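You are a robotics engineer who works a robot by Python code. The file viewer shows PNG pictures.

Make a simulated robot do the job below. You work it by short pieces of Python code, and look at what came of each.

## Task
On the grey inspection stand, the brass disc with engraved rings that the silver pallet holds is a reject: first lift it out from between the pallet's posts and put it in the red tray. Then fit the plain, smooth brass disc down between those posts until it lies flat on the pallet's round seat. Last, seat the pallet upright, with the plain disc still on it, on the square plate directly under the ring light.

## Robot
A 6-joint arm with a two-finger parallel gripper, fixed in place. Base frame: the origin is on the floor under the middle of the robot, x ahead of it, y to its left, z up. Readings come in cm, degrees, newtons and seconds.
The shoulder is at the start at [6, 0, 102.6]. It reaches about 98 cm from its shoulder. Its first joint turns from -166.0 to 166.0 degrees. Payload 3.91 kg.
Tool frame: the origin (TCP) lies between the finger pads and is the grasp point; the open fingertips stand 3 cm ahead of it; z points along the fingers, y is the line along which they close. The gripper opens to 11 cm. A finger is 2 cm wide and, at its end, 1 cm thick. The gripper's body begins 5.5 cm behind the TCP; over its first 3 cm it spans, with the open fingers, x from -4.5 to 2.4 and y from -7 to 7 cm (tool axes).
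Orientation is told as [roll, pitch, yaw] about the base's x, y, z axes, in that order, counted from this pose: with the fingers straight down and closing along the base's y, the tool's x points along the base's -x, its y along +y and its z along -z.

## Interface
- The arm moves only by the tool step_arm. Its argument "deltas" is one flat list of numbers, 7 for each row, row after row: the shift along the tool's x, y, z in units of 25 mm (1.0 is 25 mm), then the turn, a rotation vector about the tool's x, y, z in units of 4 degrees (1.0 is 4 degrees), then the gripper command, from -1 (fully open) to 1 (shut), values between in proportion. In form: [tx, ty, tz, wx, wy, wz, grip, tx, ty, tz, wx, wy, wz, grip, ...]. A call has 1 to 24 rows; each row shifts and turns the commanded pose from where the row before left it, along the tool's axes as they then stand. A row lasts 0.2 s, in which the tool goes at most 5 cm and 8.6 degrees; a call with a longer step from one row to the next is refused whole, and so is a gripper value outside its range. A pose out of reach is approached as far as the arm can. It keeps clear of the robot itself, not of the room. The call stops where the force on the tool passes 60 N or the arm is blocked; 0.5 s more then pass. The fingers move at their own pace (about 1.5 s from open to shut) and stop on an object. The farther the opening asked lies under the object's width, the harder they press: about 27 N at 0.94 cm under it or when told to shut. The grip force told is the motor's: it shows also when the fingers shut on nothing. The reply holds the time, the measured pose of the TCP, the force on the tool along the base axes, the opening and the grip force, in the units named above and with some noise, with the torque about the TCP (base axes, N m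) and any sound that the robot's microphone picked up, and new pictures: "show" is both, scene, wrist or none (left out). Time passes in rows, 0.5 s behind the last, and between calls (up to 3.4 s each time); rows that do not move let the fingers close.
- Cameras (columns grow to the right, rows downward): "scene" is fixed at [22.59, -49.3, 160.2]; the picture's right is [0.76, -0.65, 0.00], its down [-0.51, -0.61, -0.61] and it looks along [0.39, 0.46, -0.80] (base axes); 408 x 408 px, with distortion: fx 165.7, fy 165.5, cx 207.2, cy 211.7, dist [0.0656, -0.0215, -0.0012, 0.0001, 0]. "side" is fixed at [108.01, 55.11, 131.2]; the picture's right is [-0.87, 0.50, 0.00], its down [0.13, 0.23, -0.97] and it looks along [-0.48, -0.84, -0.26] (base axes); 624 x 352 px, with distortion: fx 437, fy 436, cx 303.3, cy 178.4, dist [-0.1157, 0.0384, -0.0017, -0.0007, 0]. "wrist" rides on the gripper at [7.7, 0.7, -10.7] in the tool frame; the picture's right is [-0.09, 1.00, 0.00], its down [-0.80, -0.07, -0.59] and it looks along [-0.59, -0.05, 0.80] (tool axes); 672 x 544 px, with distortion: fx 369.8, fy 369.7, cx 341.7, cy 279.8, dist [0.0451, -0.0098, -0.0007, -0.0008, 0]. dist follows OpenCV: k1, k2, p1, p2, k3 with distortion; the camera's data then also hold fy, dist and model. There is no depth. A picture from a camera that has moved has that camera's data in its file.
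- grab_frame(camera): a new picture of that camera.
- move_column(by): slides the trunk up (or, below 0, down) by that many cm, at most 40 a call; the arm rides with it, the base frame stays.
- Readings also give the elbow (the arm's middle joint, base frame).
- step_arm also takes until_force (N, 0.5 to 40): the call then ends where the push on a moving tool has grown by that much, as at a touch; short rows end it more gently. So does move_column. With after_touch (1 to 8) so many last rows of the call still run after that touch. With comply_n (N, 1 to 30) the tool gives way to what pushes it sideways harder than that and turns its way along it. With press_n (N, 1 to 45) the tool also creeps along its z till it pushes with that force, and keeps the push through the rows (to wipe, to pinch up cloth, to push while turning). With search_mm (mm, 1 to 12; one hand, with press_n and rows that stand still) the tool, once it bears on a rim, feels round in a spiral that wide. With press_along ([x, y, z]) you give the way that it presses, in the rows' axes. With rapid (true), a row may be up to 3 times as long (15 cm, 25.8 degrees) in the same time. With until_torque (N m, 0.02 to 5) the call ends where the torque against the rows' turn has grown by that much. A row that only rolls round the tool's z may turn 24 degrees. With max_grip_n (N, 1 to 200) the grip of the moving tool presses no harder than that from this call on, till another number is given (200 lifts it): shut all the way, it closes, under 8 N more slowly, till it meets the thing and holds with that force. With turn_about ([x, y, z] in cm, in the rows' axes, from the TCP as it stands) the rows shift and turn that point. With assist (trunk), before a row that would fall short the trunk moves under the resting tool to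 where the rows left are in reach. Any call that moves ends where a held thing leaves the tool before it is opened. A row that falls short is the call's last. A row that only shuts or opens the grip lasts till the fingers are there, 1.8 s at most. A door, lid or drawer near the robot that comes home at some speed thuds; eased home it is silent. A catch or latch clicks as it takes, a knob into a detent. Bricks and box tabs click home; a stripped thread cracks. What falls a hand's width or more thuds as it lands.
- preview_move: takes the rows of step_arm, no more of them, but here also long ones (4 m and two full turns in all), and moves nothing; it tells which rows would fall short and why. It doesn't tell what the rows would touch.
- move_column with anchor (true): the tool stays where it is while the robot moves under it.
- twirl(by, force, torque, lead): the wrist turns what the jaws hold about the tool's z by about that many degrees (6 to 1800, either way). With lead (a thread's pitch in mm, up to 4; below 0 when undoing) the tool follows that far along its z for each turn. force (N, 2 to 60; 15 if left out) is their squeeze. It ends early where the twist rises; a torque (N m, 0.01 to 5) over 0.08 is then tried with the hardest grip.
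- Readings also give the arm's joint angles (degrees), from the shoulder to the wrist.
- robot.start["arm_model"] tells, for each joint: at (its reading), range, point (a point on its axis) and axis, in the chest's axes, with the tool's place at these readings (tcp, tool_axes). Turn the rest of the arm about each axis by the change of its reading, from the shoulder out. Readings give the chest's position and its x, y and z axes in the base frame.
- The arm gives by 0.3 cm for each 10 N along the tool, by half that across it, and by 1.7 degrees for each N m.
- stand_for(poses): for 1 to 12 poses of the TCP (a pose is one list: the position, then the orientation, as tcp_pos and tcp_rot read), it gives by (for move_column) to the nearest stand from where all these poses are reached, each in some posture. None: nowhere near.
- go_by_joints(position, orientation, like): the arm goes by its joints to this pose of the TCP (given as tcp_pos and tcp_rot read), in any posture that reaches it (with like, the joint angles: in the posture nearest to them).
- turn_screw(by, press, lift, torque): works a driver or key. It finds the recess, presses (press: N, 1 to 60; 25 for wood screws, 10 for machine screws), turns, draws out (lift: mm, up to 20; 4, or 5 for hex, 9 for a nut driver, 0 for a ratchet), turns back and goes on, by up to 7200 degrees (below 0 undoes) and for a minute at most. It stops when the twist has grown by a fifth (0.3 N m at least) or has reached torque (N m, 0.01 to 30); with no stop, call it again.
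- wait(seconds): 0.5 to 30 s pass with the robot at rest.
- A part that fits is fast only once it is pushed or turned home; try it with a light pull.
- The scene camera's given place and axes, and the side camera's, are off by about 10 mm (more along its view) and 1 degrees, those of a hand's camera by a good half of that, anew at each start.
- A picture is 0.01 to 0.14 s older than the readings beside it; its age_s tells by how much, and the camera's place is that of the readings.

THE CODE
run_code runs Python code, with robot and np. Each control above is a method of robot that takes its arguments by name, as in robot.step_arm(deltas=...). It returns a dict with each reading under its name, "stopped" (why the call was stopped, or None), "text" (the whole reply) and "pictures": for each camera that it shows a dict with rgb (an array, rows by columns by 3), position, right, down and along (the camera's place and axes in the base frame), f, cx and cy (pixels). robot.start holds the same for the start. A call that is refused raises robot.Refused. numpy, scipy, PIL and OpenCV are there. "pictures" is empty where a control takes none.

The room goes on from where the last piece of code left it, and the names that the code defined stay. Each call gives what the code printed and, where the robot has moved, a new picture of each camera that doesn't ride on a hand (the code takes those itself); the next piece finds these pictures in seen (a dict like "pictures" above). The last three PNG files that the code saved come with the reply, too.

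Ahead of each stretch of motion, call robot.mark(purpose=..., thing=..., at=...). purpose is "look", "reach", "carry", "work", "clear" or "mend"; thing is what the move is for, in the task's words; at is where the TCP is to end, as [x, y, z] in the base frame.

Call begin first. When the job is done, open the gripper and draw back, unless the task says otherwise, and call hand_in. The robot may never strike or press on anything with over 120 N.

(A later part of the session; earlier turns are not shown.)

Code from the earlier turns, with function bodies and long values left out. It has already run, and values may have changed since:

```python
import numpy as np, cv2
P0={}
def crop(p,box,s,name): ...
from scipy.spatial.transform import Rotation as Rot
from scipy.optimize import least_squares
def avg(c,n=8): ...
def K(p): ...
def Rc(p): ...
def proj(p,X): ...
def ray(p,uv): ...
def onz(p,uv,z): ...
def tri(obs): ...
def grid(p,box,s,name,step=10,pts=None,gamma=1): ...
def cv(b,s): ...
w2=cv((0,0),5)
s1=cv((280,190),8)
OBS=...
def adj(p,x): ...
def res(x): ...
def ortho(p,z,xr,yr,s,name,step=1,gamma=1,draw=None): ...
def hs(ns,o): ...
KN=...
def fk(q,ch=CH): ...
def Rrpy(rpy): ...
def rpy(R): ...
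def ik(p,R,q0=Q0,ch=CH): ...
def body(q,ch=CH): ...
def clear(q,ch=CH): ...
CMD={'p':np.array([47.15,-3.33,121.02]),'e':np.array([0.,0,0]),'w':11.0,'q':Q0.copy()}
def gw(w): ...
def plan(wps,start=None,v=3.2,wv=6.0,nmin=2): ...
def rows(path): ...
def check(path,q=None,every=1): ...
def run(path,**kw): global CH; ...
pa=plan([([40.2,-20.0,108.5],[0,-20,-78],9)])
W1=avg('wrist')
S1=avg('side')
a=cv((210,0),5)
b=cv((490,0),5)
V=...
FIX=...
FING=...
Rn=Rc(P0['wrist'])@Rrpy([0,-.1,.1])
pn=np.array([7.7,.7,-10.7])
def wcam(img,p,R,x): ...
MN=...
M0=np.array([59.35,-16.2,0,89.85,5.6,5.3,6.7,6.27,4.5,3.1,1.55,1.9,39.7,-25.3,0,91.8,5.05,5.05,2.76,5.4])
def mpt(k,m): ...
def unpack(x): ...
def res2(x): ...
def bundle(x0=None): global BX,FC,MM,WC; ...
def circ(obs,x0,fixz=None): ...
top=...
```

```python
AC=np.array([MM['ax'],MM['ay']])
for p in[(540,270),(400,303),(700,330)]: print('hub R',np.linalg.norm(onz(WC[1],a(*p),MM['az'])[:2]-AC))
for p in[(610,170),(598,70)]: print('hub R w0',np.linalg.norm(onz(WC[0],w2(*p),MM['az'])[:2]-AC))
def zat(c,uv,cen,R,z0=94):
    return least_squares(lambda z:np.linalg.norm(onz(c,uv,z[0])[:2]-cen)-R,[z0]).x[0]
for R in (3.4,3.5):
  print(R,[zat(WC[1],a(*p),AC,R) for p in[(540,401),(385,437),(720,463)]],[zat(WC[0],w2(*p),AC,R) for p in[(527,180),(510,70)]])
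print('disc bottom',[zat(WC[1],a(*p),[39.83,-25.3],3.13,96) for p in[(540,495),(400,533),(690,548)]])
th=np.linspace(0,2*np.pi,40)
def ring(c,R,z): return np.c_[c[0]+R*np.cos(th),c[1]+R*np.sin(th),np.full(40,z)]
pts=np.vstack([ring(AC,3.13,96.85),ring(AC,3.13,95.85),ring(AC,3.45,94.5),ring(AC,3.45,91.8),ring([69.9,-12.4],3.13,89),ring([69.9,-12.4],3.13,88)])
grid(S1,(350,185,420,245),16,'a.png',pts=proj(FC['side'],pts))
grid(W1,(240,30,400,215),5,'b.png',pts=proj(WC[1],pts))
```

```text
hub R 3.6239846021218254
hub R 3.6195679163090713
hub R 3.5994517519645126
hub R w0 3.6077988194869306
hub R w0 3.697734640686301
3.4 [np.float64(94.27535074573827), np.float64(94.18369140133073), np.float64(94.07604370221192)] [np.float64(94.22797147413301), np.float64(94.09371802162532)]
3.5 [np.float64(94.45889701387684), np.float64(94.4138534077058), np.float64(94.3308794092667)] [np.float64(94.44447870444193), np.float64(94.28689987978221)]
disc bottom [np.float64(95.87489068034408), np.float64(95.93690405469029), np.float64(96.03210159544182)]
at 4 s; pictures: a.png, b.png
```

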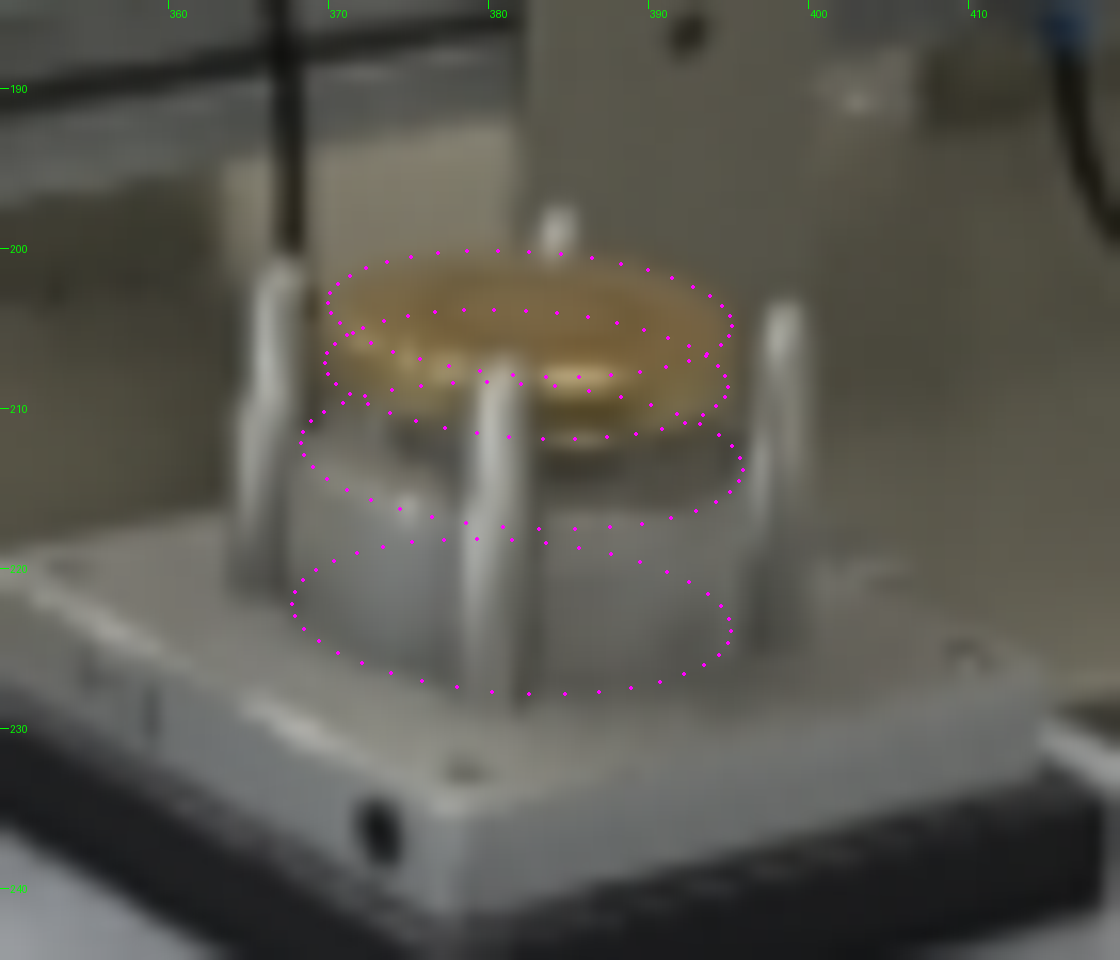

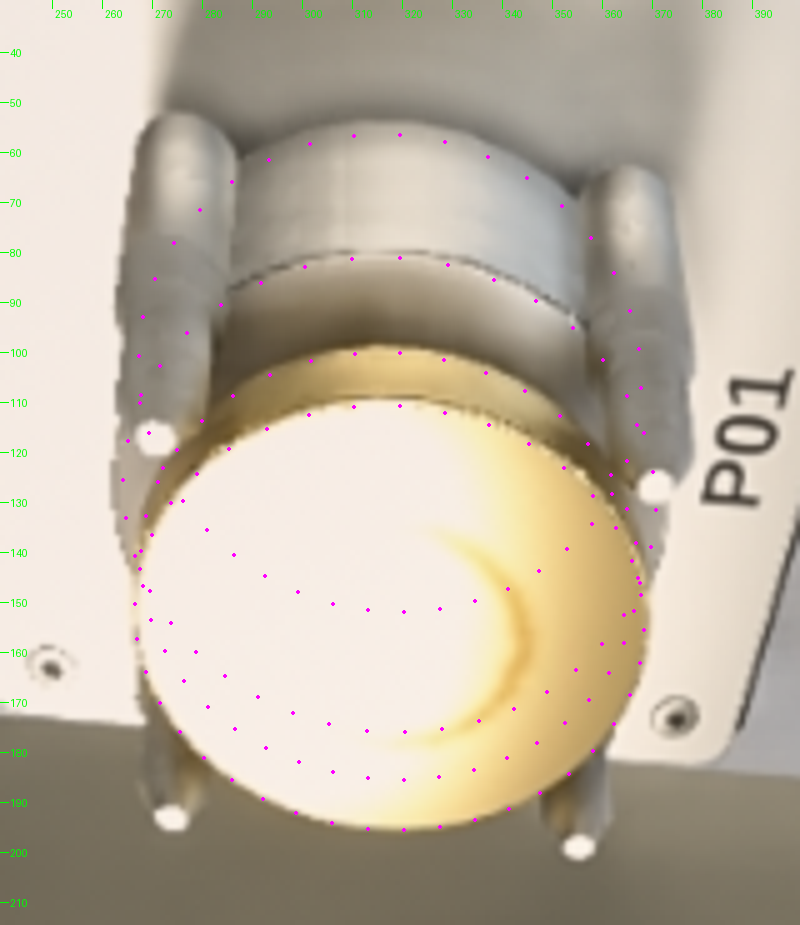

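```python
E1=[0,-43,-90]; G1=np.array([39.8,-25.38,95.6])-Rrpy(E1)@[1,0,3]
pa=plan([(G1+[0,.8,3.2],[0,-41,-90],8.2),(G1,E1,8.0)],v=2.0,wv=5); check(pa,every=3)
r=run(pa)
W2=avg('wrist'); S2=avg('side')
c=wcam(W2,CMD['p'],Rrpy(CMD['e']),BX[:6])
pts=np.vstack([ring(AC,3.15,96.8),ring(AC,3.15,95.8),ring(AC,3.6,94.6),[mpt(k,BX[18:38]) for k in('post++','post+-','post-+','post--','ps++','ps-+')]])
grid(W2,(100,0,580,340),2.5,'a.png',20,pts=proj(c,pts))
grid(S2,(330,150,450,260),8,'b.png')
```

```text
0 [ 40.2 -20.  108.5   0.  -20.  -78.    9. ] [ 22.  -4.   0. 123. -21.  51.  68.] 0.0 {'pole': (22.8, 'grip'), 'ring': (9.7, 'wrist'), 'table': (24.8, 'grip')}
3 [ 40.  -21.2 106.7   0.  -29.4 -84.1   8.7] [ 19.  -2.   0. 127. -37.  48.  89.] 0.0 {'pole': (23.3, 'grip'), 'ring': (11.3, 'wrist'), 'table': (22.3, 'grip')}
6 [ 39.8 -22.8 102.9   0.  -39.3 -89.6   8.3] [ 16.   4.   0. 131. -55.  48. 113.] 0.0 {'pole': (23.5, 'grip'), 'ring': (14.6, 'wrist'), 'table': (16.1, 'cam')}
9 [ 39.8 -24.   98.9   0.  -42.9 -90.    8. ] [ 17.   9.   0. 134. -67.  45. 126.] 0.0 {'pole': (23.5, 'grip'), 'ring': (18.2, 'wrist'), 'table': (11.2, 'cam')}
10 [ 39.8 -24.1  98.5   0.  -43.  -90.    8. ] [ 17.  10.   0. 134. -68.  45. 128.] 0.0 {'pole': (23.5, 'grip'), 'ring': (18.3, 'fore'), 'table': (10.7, 'cam')}
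time_s: 6.0
tcp_pos: [40.0, -23.91, 98.62]
tcp_rot: [0.2, -42.6, -90.0]
force: [-0.3, -0.2, -0.7]
moment: [0.04, 0.04, -0.01]
width: 7.98
grasp_force: 0.0
joint angles: [16.7, 9.7, 0.0, 134.2, -67.0, 44.8, 126.9]
elbow: [16.08, -3.15, 141.51]
joints allow a turn about the tool's z of: [40.0, -300.0]
trunk travel left (down, up): [-45.1, 15.9]
chest position: [0.04, -0.08, 102.46]
chest axes: [[1.0, 0.0003, -0.0002], [-0.0003, 1.0, 0.0], [0.0002, 0.0, 1.0]]
cmd [ 39.8  -24.07  98.48] [  0. -43. -90.] stopped None
at 6 s; pictures: scene, side, a.png, b.png
```

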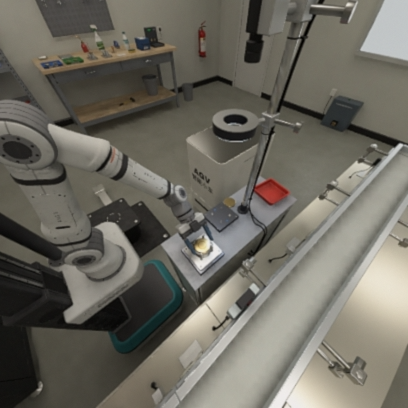

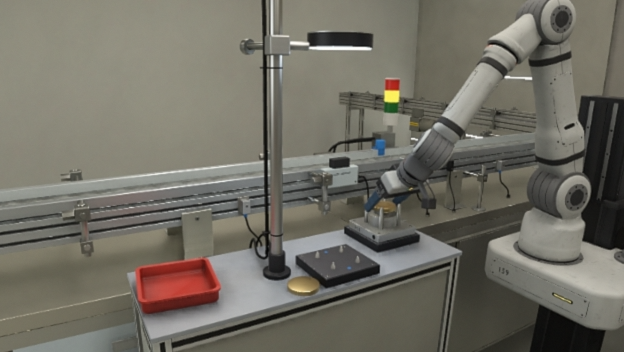

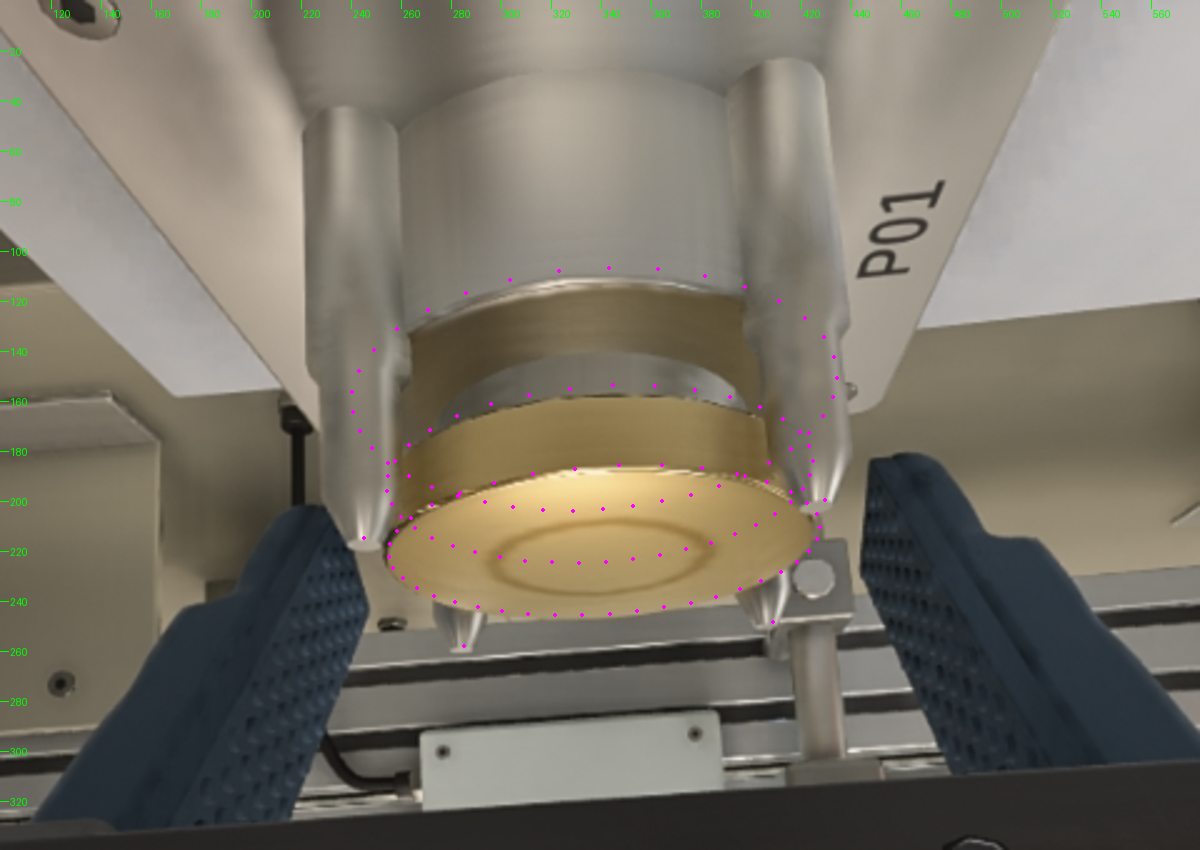

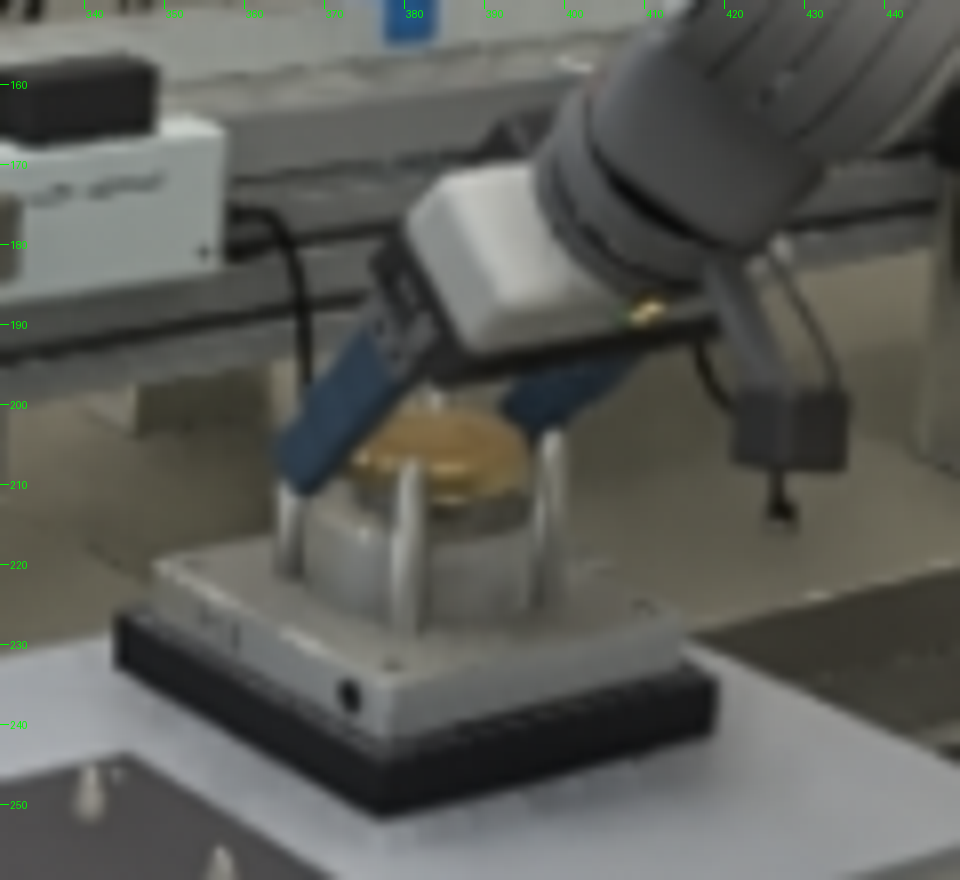

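```python
def grip(w,**kw):
    r=robot.step_arm(deltas=[0,0,0,0,0,0,gw(w)],**kw); CMD['w']=w; CMD['q']=np.array(r['joint angles']); print(r['text']); return r
r=grip(0,max_grip_n=25)
W3=avg('wrist')
grid(W3,(100,0,580,340),2.5,'a.png',20,pts=proj(c,pts))
```

```text
time_s: 7.2
tcp_pos: [39.99, -23.94, 98.61]
tcp_rot: [-0.3, -43.0, -89.8]
force: [0.1, 0.6, 1.1]
mean force: [-0.26, 0.03, 0.04]
moment: [-0.01, 0.0, 0.03]
width: 6.34
grasp_force: 26.7
joint angles: [16.6, 9.9, 0.0, 134.2, -67.2, 45.0, 127.1]
elbow: [16.08, -3.15, 141.51]
joints allow a turn about the tool's z of: [40.0, -300.0]
trunk travel left (down, up): [-45.1, 15.9]
chest position: [0.03, -0.08, 102.46]
chest axes: [[1.0, 0.0003, 0.0], [-0.0003, 1.0, 0.0], [0.0, 0.0, 1.0]]
at 7 s; pictures: scene, side, a.png
```

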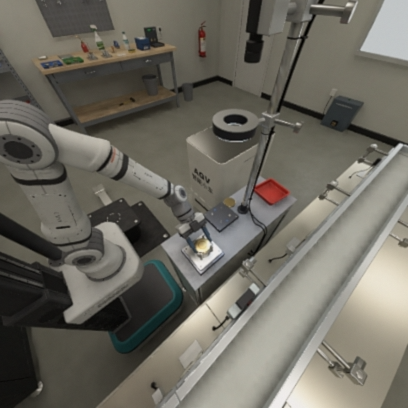

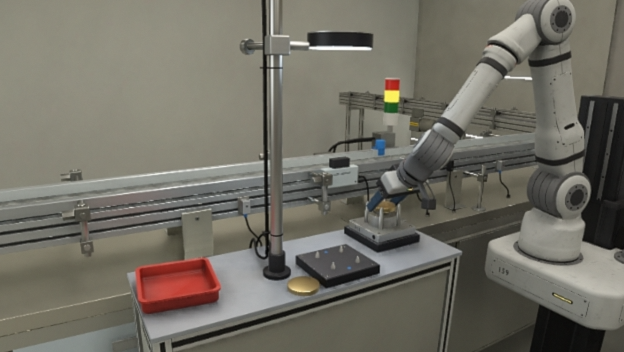

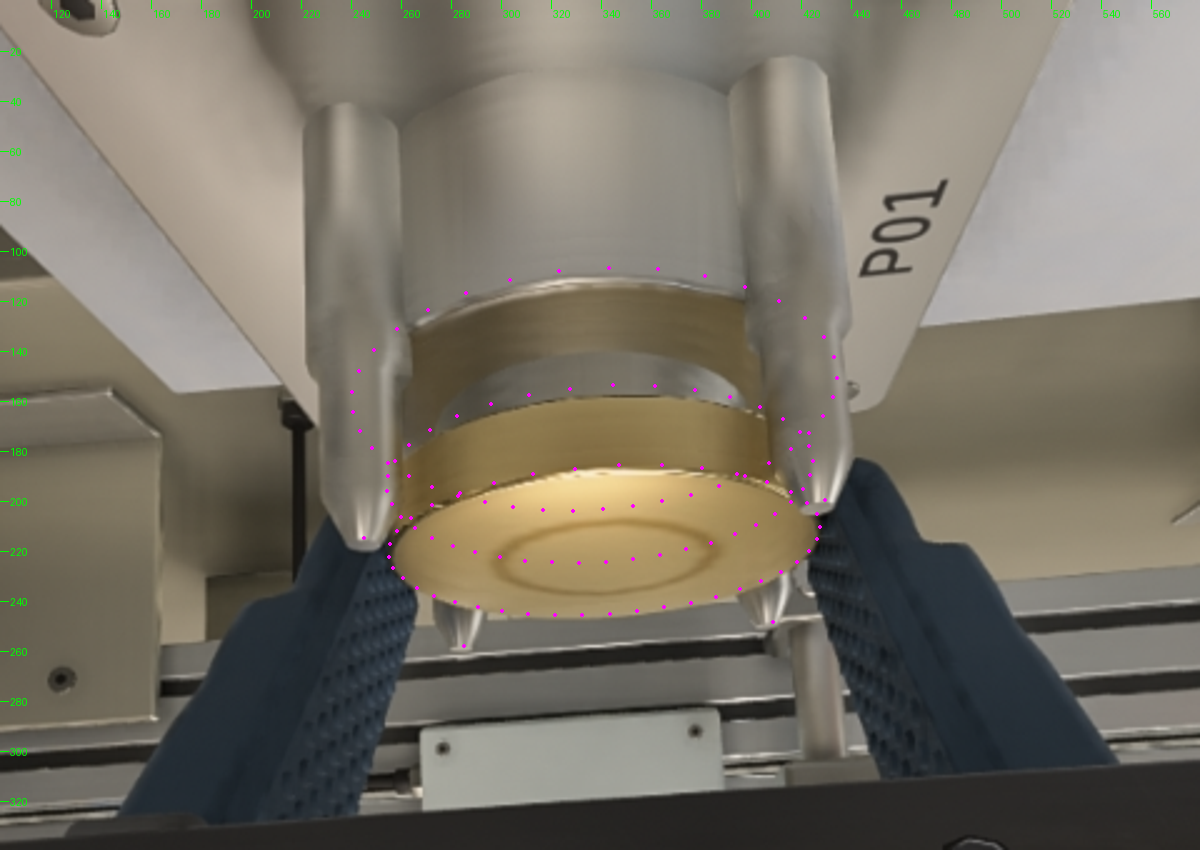

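```python
E2=[0,-43,-47]; T2=np.array([92,-22,88.35])-Rrpy(E2)@[1,0,3]
robot.mark(purpose='carry',thing='brass disc with engraved rings',at=[float(x) for x in T2])
pa=plan([(G1+[0,0,3.5],E1,0)],v=.9)
r=run(pa)
W4=avg('wrist')
c=wcam(W4,CMD['p'],Rrpy(CMD['e']),BX[:6])
pts=np.vstack([ring(AC,2.4,95.8),ring(AC,3.6,94.6),[mpt(k,BX[18:38]) for k in('post++','post+-','post-+','post--','ps++','ps-+','ps+-','ps--')]])
grid(W4,(100,0,580,340),2.5,'a.png',20,pts=proj(c,pts))
pa=plan([([46,-17,103.5],[0,-43,-84],0),([58,-9.5,102.5],[0,-43,-73],0),([72,-8,100.5],[0,-43,-61],0),([84,-12.5,98.5],[0,-43,-51],0),(T2+[-.7,1,5.3],E2,0)],v=3.2); check(pa)
```

```text
time_s: 8.9
tcp_pos: [39.92, -24.11, 102.0]
tcp_rot: [-0.2, -42.7, -89.8]
force: [-0.6, 0.2, -3.1]
moment: [0.08, 0.01, -0.02]
width: 6.34
grasp_force: 26.5
joint angles: [16.8, 5.7, 0.0, 132.1, -61.9, 47.5, 119.1]
elbow: [13.65, -1.98, 142.16]
joints allow a turn about the tool's z of: [50.0, -290.0]
trunk travel left (down, up): [-45.1, 15.9]
chest position: [0.04, -0.09, 102.46]
chest axes: [[1.0, 0.0003, -0.0001], [-0.0003, 1.0, 0.0001], [0.0001, -0.0001, 1.0]]
cmd [ 39.8  -24.07 101.98] [  0. -43. -90.] stopped None
0 [ 39.8 -24.1 102.    0.  -43.  -90.    0. ] [ 17.   6.   0. 132. -62.  48. 120.] 0.0 {'pole': (23.5, 'grip'), 'ring': (15.8, 'wrist'), 'table': (14.2, 'cam')}
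1 [ 40.2 -23.5 102.2   0.  -43.  -89.6   0. ] [ 16.   6.   0. 132. -62.  48. 120.] 0.0 {'pole': (23.1, 'grip'), 'ring': (15.6, 'wrist'), 'table': (14.4, 'cam')}
2 [ 41.3 -22.  102.6   0.  -43.  -88.5   0. ] [ 13.   6.   0. 131. -60.  49. 119.] 0.0 {'pole': (22.1, 'grip'), 'ring': (15.2, 'wrist'), 'table': (14.8, 'cam')}
3 [ 43.1 -19.9 103.1   0.  -43.  -86.8   0. ] [  9.   6.   0. 129. -59.  51. 119.] 0.0 {'pole': (20.3, 'grip'), 'ring': (14.7, 'wrist'), 'table': (15.4, 'cam')}
4 [ 45.  -17.9 103.5   0.  -43.  -85.    0. ] [  6.   7.   0. 127. -57.  53. 118.] 0.0 {'pole': (18.6, 'grip'), 'ring': (14.4, 'wrist'), 'table': (15.7, 'cam')}
5 [ 47.  -16.1 103.5   0.  -43.  -83.    0. ] [  3.   9.   0. 125. -57.  54. 118.] 0.0 {'pole': (17.1, 'grip'), 'ring': (14.5, 'wrist'), 'table': (15.7, 'cam')}
6 [ 49.2 -14.3 103.4   0.  -43.  -81.    0. ] [  1.  11.   0. 122. -56.  54. 118.] 0.0 {'pole': (15.8, 'grip'), 'ring': (14.7, 'wrist'), 'table': (15.6, 'cam')}
7 [ 51.6 -12.5 103.2   0.  -43.  -78.8   0. ] [ -2.  14.   0. 119. -56.  55. 117.] 0.0 {'pole': (14.9, 'grip'), 'ring': (15.1, 'wrist'), 'table': (15.4, 'cam')}
8 [ 54.  -11.  102.9   0.  -43.  -76.6   0. ] [ -3.  16.   0. 116. -55.  55. 116.] 0.0 {'pole': (14.2, 'grip'), 'ring': (15.5, 'fore'), 'table': (15.2, 'cam')}
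9 [ 56.5  -9.9 102.7   0.  -43.  -74.3   0. ] [ -4.  19.   0. 112. -55.  54. 115.] 0.0 {'pole': (13.7, 'grip'), 'ring': (15.4, 'fore'), 'table': (14.9, 'cam')}
10 [ 59.1  -9.3 102.4   0.  -43.  -72.    0. ] [ -5.  22.   0. 109. -55.  54. 113.] 0.0 {'pole': (13.2, 'grip'), 'ring': (14.9, 'fore'), 'table': (14.6, 'cam')}
11 [ 61.8  -8.8 102.    0.  -43.  -69.7   0. ] [ -5.  24.   0. 105. -55.  53. 110.] 0.0 {'pole': (13.0, 'grip'), 'ring': (14.4, 'fore'), 'table': (14.3, 'cam')}
12 [ 64.6  -8.5 101.6   0.  -43.  -67.3   0. ] [ -5.  27.   0. 100. -55.  52. 108.] 0.0 {'pole': (12.5, 'grip'), 'ring': (13.9, 'fore'), 'table': (13.9, 'cam')}
13 [ 67.4  -8.2 101.2   0.  -43.  -64.9   0. ] [ -5.  31.   0.  96. -55.  51. 105.] 0.0 {'pole': (11.6, 'grip'), 'ring': (13.5, 'fore'), 'table': (13.5, 'cam')}
14 [ 70.2  -8.  100.8   0.  -43.  -62.5   0. ] [ -4.  34.   0.  91. -54.  50. 101.] 0.0 {'pole': (10.4, 'grip'), 'ring': (13.0, 'fore'), 'table': (13.0, 'cam')}
15 [ 72.9  -8.  100.4   0.  -43.  -60.2   0. ] [ -4.  37.   0.  86. -54.  50.  98.] 0.0 {'pole': (8.8, 'grip'), 'ring': (12.1, 'elb'), 'table': (12.6, 'cam')}
16 [ 75.7  -8.5  99.9   0.  -43.  -57.8   0. ] [ -3.  40.   0.  81. -53.  49.  93.] 0.0 {'pole': (7.0, 'grip'), 'ring': (11.1, 'elb'), 'table': (12.2, 'cam')}
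17 [ 78.4  -9.5  99.5   0.  -43.  -55.5   0. ] [ -2.  43.   0.  75. -51.  48.  88.] 0.0 {'pole': (5.5, 'grip'), 'ring': (10.0, 'elb'), 'table': (11.8, 'cam')}
18 [ 81.  -10.7  99.1   0.  -43.  -53.3   0. ] [ -0.  47.   0.  69. -49.  47.  83.] 0.0 {'pole': (5.0, 'grip'), 'ring': (9.1, 'elb'), 'table': (11.4, 'cam')}
19 [ 83.4 -12.1  98.6   0.  -43.  -51.4   0. ] [  1.  51.   0.  63. -47.  46.  78.] 0.0 {'pole': (5.7, 'grip'), 'ring': (8.6, 'elb'), 'table': (10.9, 'cam')}
20 [ 85.5 -13.6  98.1   0.  -43.  -50.    0. ] [  2.  54.   0.  57. -44.  46.  73.] 0.0 {'pole': (6.3, 'grip'), 'ring': (8.5, 'elb'), 'table': (10.4, 'cam')}
21 [ 87.3 -15.5  97.6   0.  -43.  -48.7   0. ] [  4.  58.   0.  50. -41.  47.  67.] 0.0 {'pole': (6.3, 'grip'), 'ring': (8.9, 'elb'), 'table': (9.9, 'cam')}
22 [ 89.1 -17.8  97.    0.  -43.  -47.7   0. ] [  6.  63.   0.  42. -38.  48.  61.] 0.0 {'pole': (6.1, 'grip'), 'ring': (9.8, 'elb'), 'table': (9.3, 'cam')}
23 [ 90.  -19.4  96.7   0.  -43.  -47.2   0. ] [  7.  66.   0.  35. -36.  49.  57.] 0.0 {'pole': (5.5, 'fore'), 'ring': (10.9, 'elb'), 'table': (8.9, 'cam')}
24 [ 90.4 -20.   96.5   0.  -43.  -47.    0. ] [  7.  68.   0.  32. -35.  50.  55.] 0.0 {'pole': (4.9, 'fore'), 'ring': (11.5, 'elb'), 'table': (8.8, 'cam')}
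at 9 s; pictures: scene, side, a.png
```

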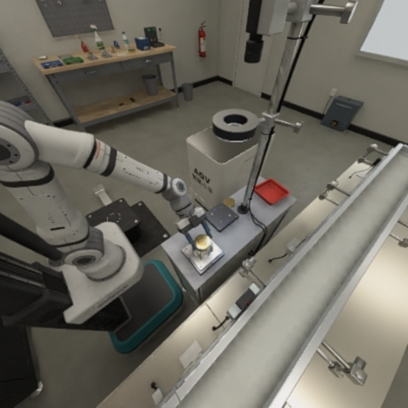

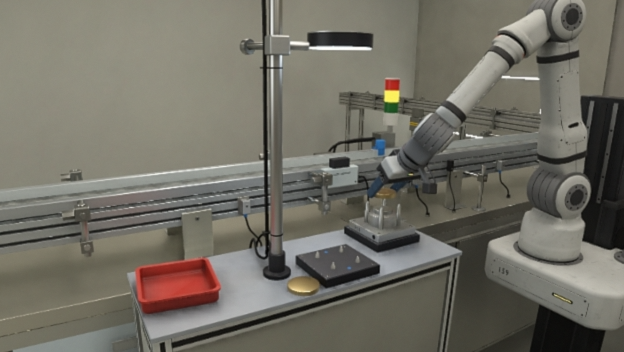

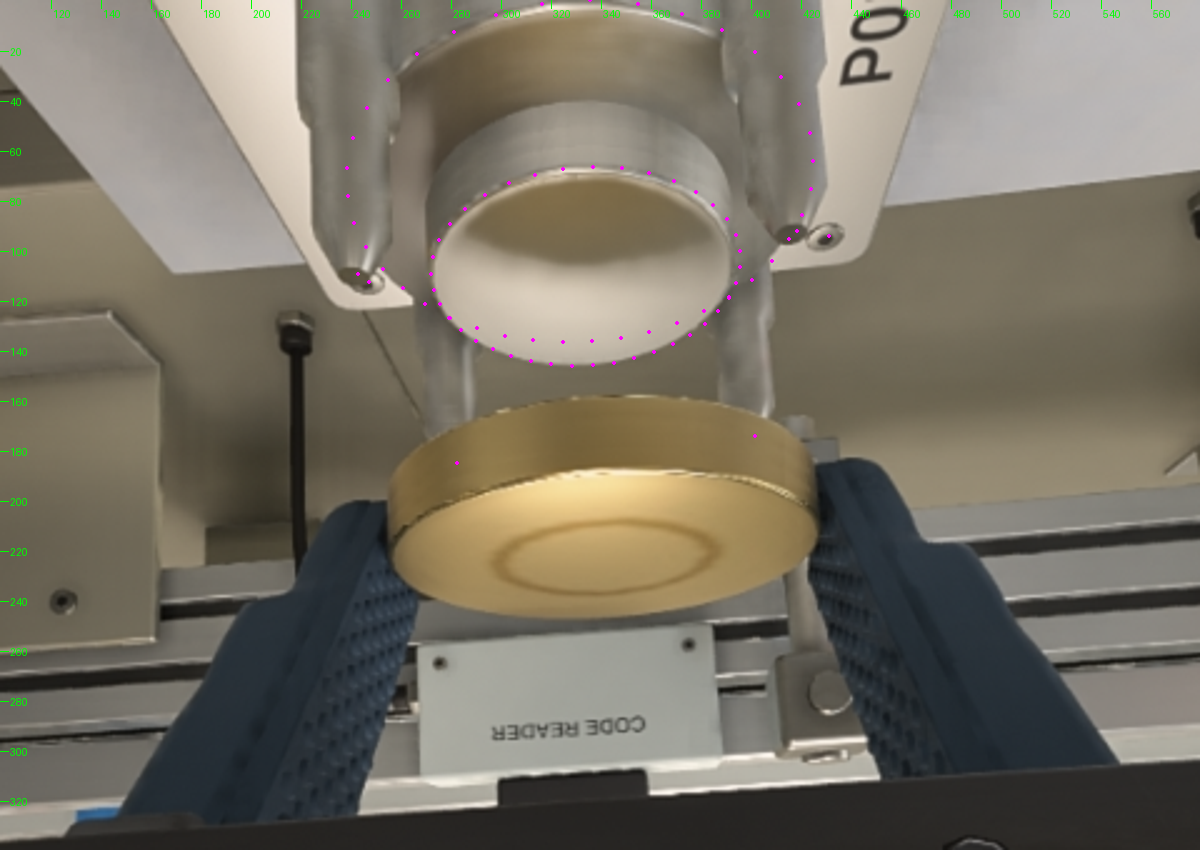

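```python
pa=plan([([46,-17,103],[0,-43,-84],0),([58,-9.8,102.3],[0,-43,-73],0),([72,-8,100.5],[0,-43,-61],0),([82,-11.2,99],[0,-43,-52.5],0),([88.3,-16.8,97.3],[0,-43,-48],0)],v=3.2)
print(robot.preview_move(deltas=[float(x) for x in rows(pa).ravel()])['text'])
r=run(pa)
W5=avg('wrist'); S5=avg('side'); C5=avg('scene')
c=wcam(W5,CMD['p'],Rrpy(CMD['e']),BX[:6])
pts=ring([92,-22],3.15,88.2)
grid(W5,(0,0,672,400),1.8,'a.png',20,pts=proj(c,pts))
grid(S5,(100,100,360,340),4.5,'b.png',pts=proj(FC['side'],pts))
grid(C5,(170,100,310,240),7,'c.png',pts=proj(FC['scene'],pts))
```

```text
every row is in reach
time_s: 13.8
tcp_pos: [88.29, -16.88, 97.3]
tcp_rot: [0.3, -43.1, -48.2]
force: [-0.3, 0.1, -3.6]
moment: [0.06, 0.01, 0.02]
width: 6.34
grasp_force: 26.3
joint angles: [5.1, 60.1, 0.0, 46.4, -39.8, 46.4, 64.1]
elbow: [42.53, -3.35, 119.11]
joints allow a turn about the tool's z of: [110.0, -230.0]
trunk travel left (down, up): [-45.1, 15.9]
chest position: [0.07, -0.08, 102.46]
chest axes: [[1.0, 0.0002, -0.0005], [-0.0002, 1.0, 0.0], [0.0005, 0.0, 1.0]]
cmd [ 88.3 -16.8  97.3] [  0. -43. -48.] stopped None
at 14 s; pictures: scene, side, a.png, b.png, c.png
```

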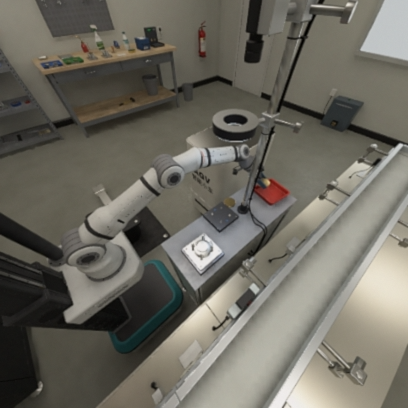

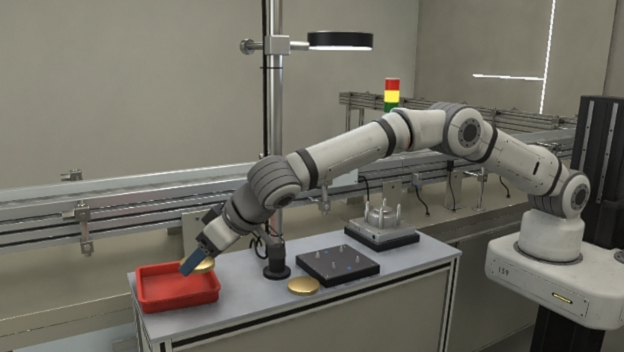

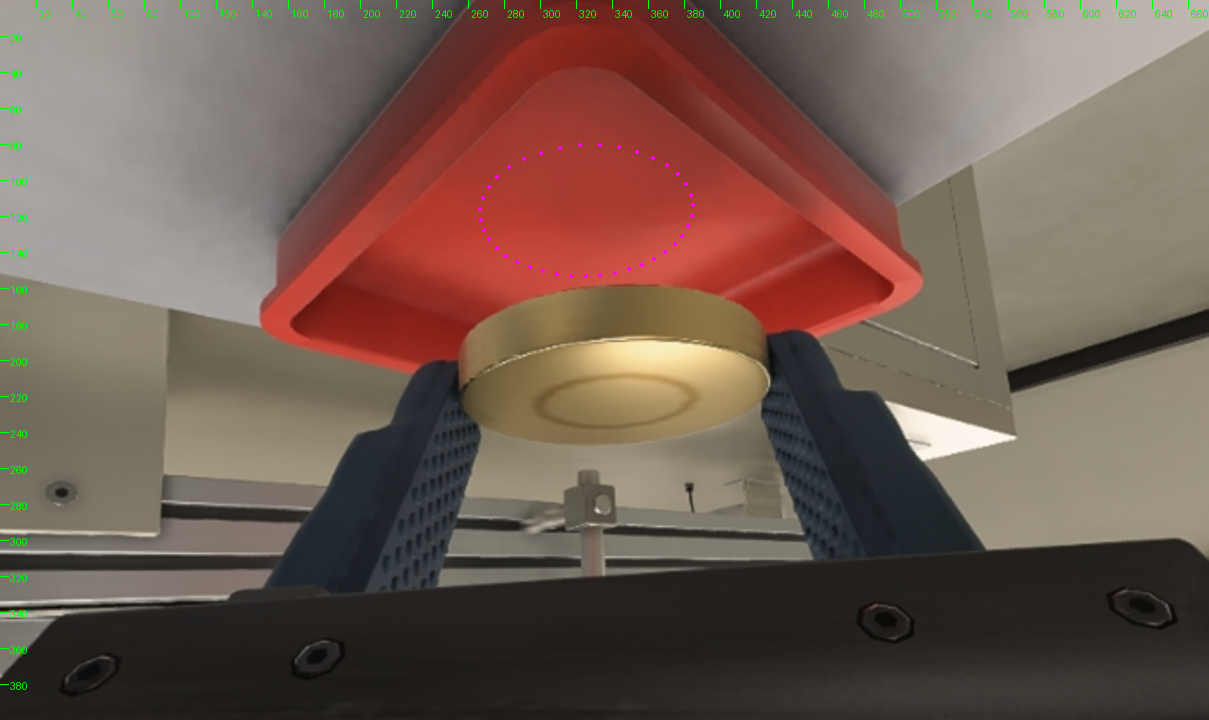

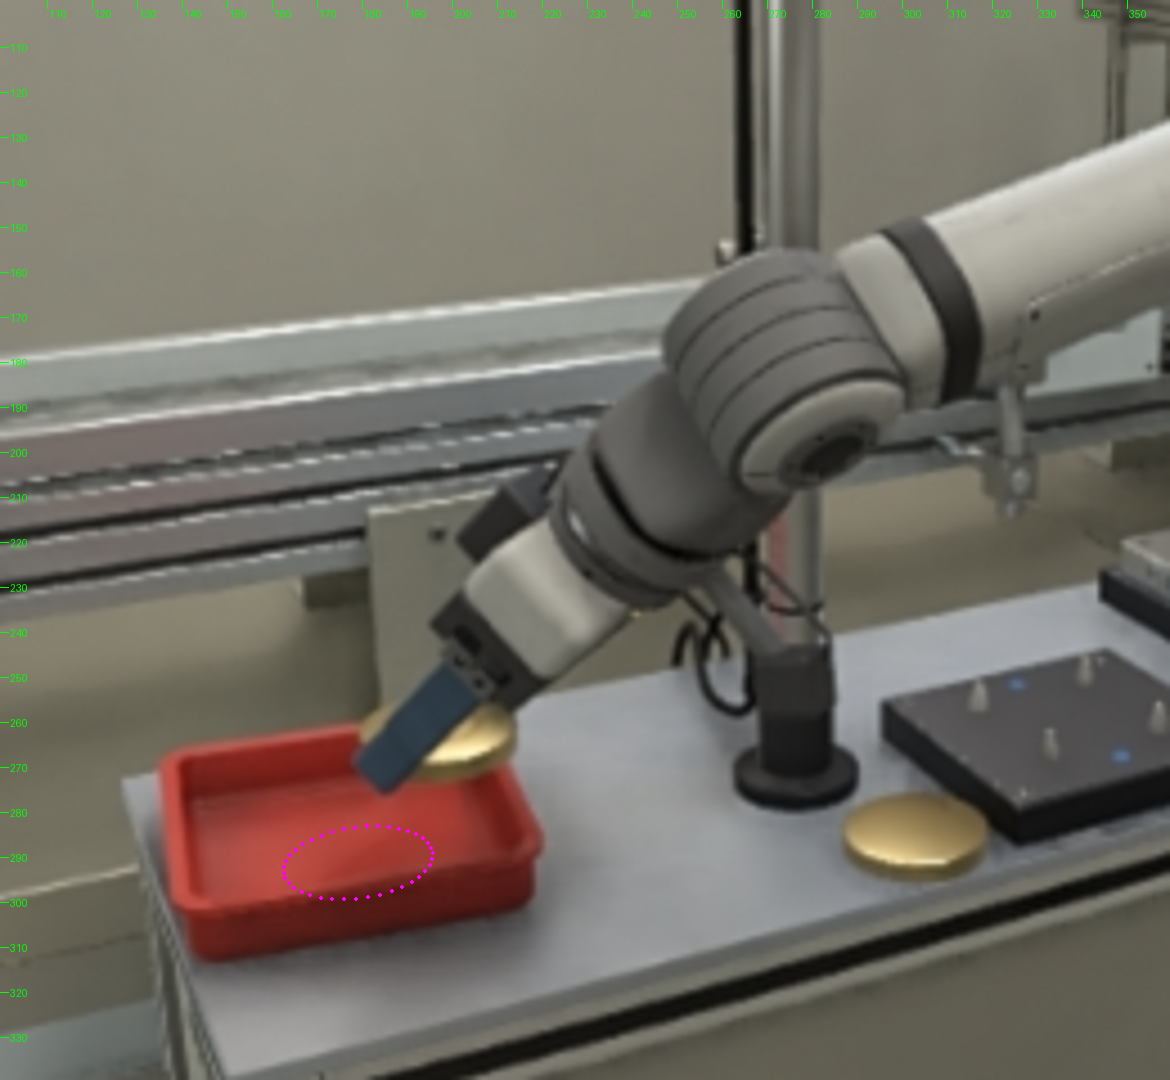

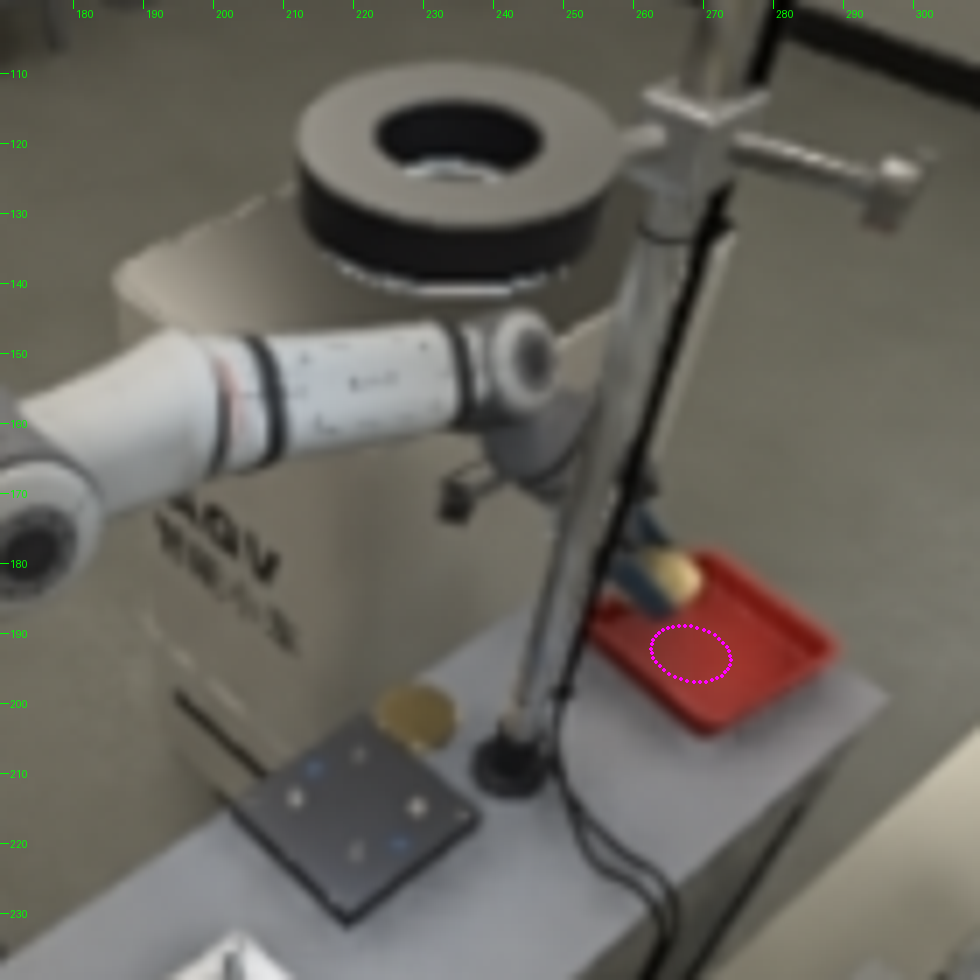

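```python
def fprint(p,R,w,z0=-2.5,z1=3,t=1.7):
    o=[]
    for s in(-1,1):
        P=np.array([p+R@[x,s*y,z] for x in(-1,1) for y in(w/2,w/2+t) for z in(z0,z1)])[:,:2].astype(np.float32)
        h=cv2.convexHull(P).reshape(-1,2); o.append(np.vstack([h,h[:1]]))
    return o
T2=np.array([92.3,-22.3,88.35])-Rrpy(E2)@[1,0,3]
dr=fprint(T2,Rrpy(E2),7.4,z0=-1)+[ring([92.3,-22.3],3.17,0)[:,:2]]
ortho(c,91,(82,103),(-33,-12),28,'t1.png',2,draw=dr); ortho(FC['side'],91,(82,103),(-33,-12),28,'t2.png',2,draw=dr); hs(['t1.png','t2.png'],'a.png')
q,e=ik(T2,Rrpy(E2),CMD['q']); print(T2,q,e,clear(q))
```

```text
[ 91.4  -21.34  91.23] [  8.34  75.05   0.    25.38 -34.37  49.01  54.49] 3.343677810656781e-14 {'pole': (4.0, 'fore'), 'ring': (16.3, 'elb'), 'table': (3.5, 'cam')}
at 14 s; pictures: a.png
```

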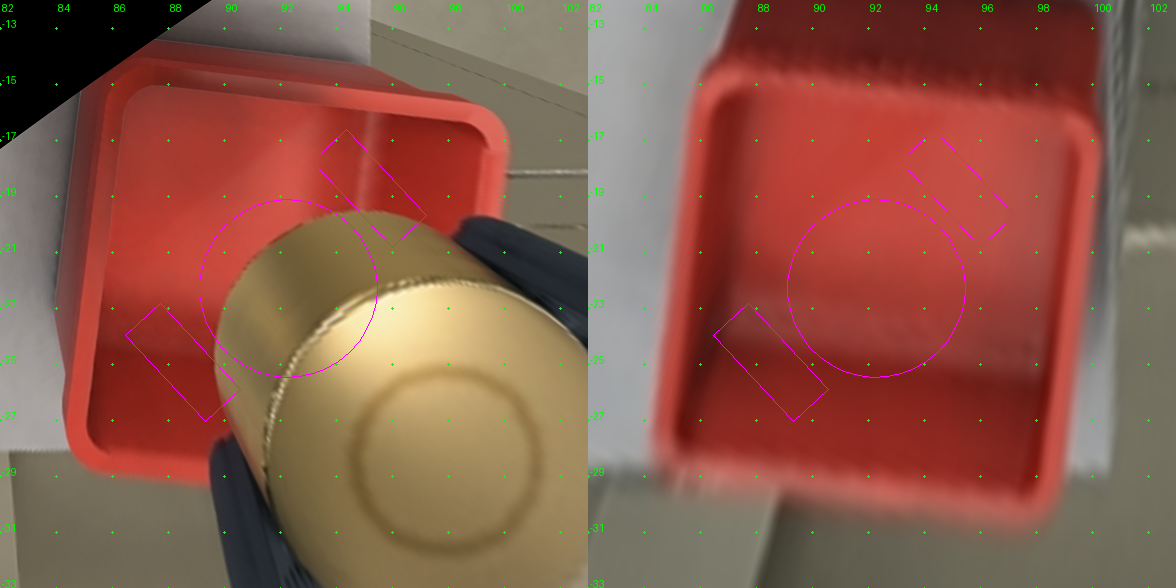

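```python
pa=plan([(T2+[-.5,.6,4.2],E2,0),(T2+[0,0,1.0],E2,0)],v=1.6); check(pa,every=2)
print(robot.preview_move(deltas=[float(x) for x in rows(pa).ravel()])['text'])
r=run(pa)
def line(p1,n,w=None):
    a=np.r_[CMD['p'],CMD['e'],CMD['w']]; b=a.copy(); b[:3]=p1
    if w is not None: b[6]=w
    return np.linspace(a,b,n+1)
if not r['stopped']:
    r=run(line(T2+[0,0,-.35],8),until_force=3)
W6=avg('wrist'); S6=avg('side')
grid(W6,(0,0,672,400),1.8,'a.png',20); grid(S6,(100,160,360,340),4.5,'b.png')
```

```text
0 [ 88.3 -16.8  97.3   0.  -43.  -48.    0. ] [  5.  60.   0.  46. -40.  47.  64.] 0.0 {'pole': (6.1, 'grip'), 'ring': (9.2, 'elb'), 'table': (9.6, 'cam')}
2 [ 89.2 -18.2  97.1   0.  -43.  -47.6   0. ] [  6.  63.   0.  41. -38.  48.  60.] 0.0 {'pole': (6.0, 'grip'), 'ring': (9.8, 'elb'), 'table': (9.4, 'cam')}
4 [ 90.6 -20.4  95.9   0.  -43.  -47.    0. ] [  8.  69.   0.  30. -34.  50.  55.] 0.0 {'pole': (4.7, 'fore'), 'ring': (12.2, 'elb'), 'table': (8.2, 'cam')}
6 [ 91.3 -21.2  93.7   0.  -43.  -47.    0. ] [  8.  73.   0.  25. -33.  51.  53.] 0.0 {'pole': (4.1, 'fore'), 'ring': (14.8, 'elb'), 'table': (6.0, 'cam')}
8 [ 91.4 -21.3  92.2   0.  -43.  -47.    0. ] [  8.  75.   0.  25. -34.  50.  54.] 0.0 {'pole': (4.0, 'fore'), 'ring': (15.8, 'elb'), 'table': (4.5, 'cam')}
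every row is in reach
time_s: 16.4
tcp_pos: [91.27, -21.26, 92.39]
tcp_rot: [0.3, -42.9, -47.2]
force: [-0.4, 0.3, -2.7]
moment: [0.05, 0.03, 0.0]
width: 6.34
grasp_force: 27.1
joint angles: [8.4, 73.6, 0.0, 26.5, -34.0, 49.2, 54.3]
elbow: [44.72, -5.75, 110.02]
joints allow a turn about the tool's z of: [110.0, -220.0]
trunk travel left (down, up): [-45.1, 15.9]
chest position: [0.07, -0.08, 102.46]
chest axes: [[1.0, 0.0001, -0.0004], [-0.0001, 1.0, 0.0], [0.0004, 0.0, 1.0]]
cmd [ 91.4  -21.34  92.23] [  0. -43. -47.] stopped None
time_s: 18.8
tcp_pos: [91.41, -21.29, 91.45]
tcp_rot: [0.0, -42.9, -47.2]
force: [-0.1, 0.3, -0.5]
moment: [-0.04, 0.08, -0.01]
width: 6.34
grasp_force: 27.1
joint angles: [8.3, 74.8, 0.0, 25.7, -34.3, 49.0, 54.6]
elbow: [45.39, -5.94, 109.16]
joints allow a turn about the tool's z of: [110.0, -220.0]
trunk travel left (down, up): [-45.1, 15.9]
chest position: [0.07, -0.08, 102.46]
chest axes: [[1.0, 0.0001, -0.0004], [-0.0001, 1.0, 0.0], [0.0004, 0.0, 1.0]]
stopped in row 8: the force on the tool changed by as much as was asked; the commanded pose now lies on the row's line, as far along as the tool got
cmd [ 91.4  -21.34  90.88] [  0. -43. -47.] stopped stopped in row 8: the force on the tool changed by as much as was asked; the commanded pose now lies on the row's line, as far along as the tool got
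at 19 s; pictures: scene, side, a.png, b.png
```

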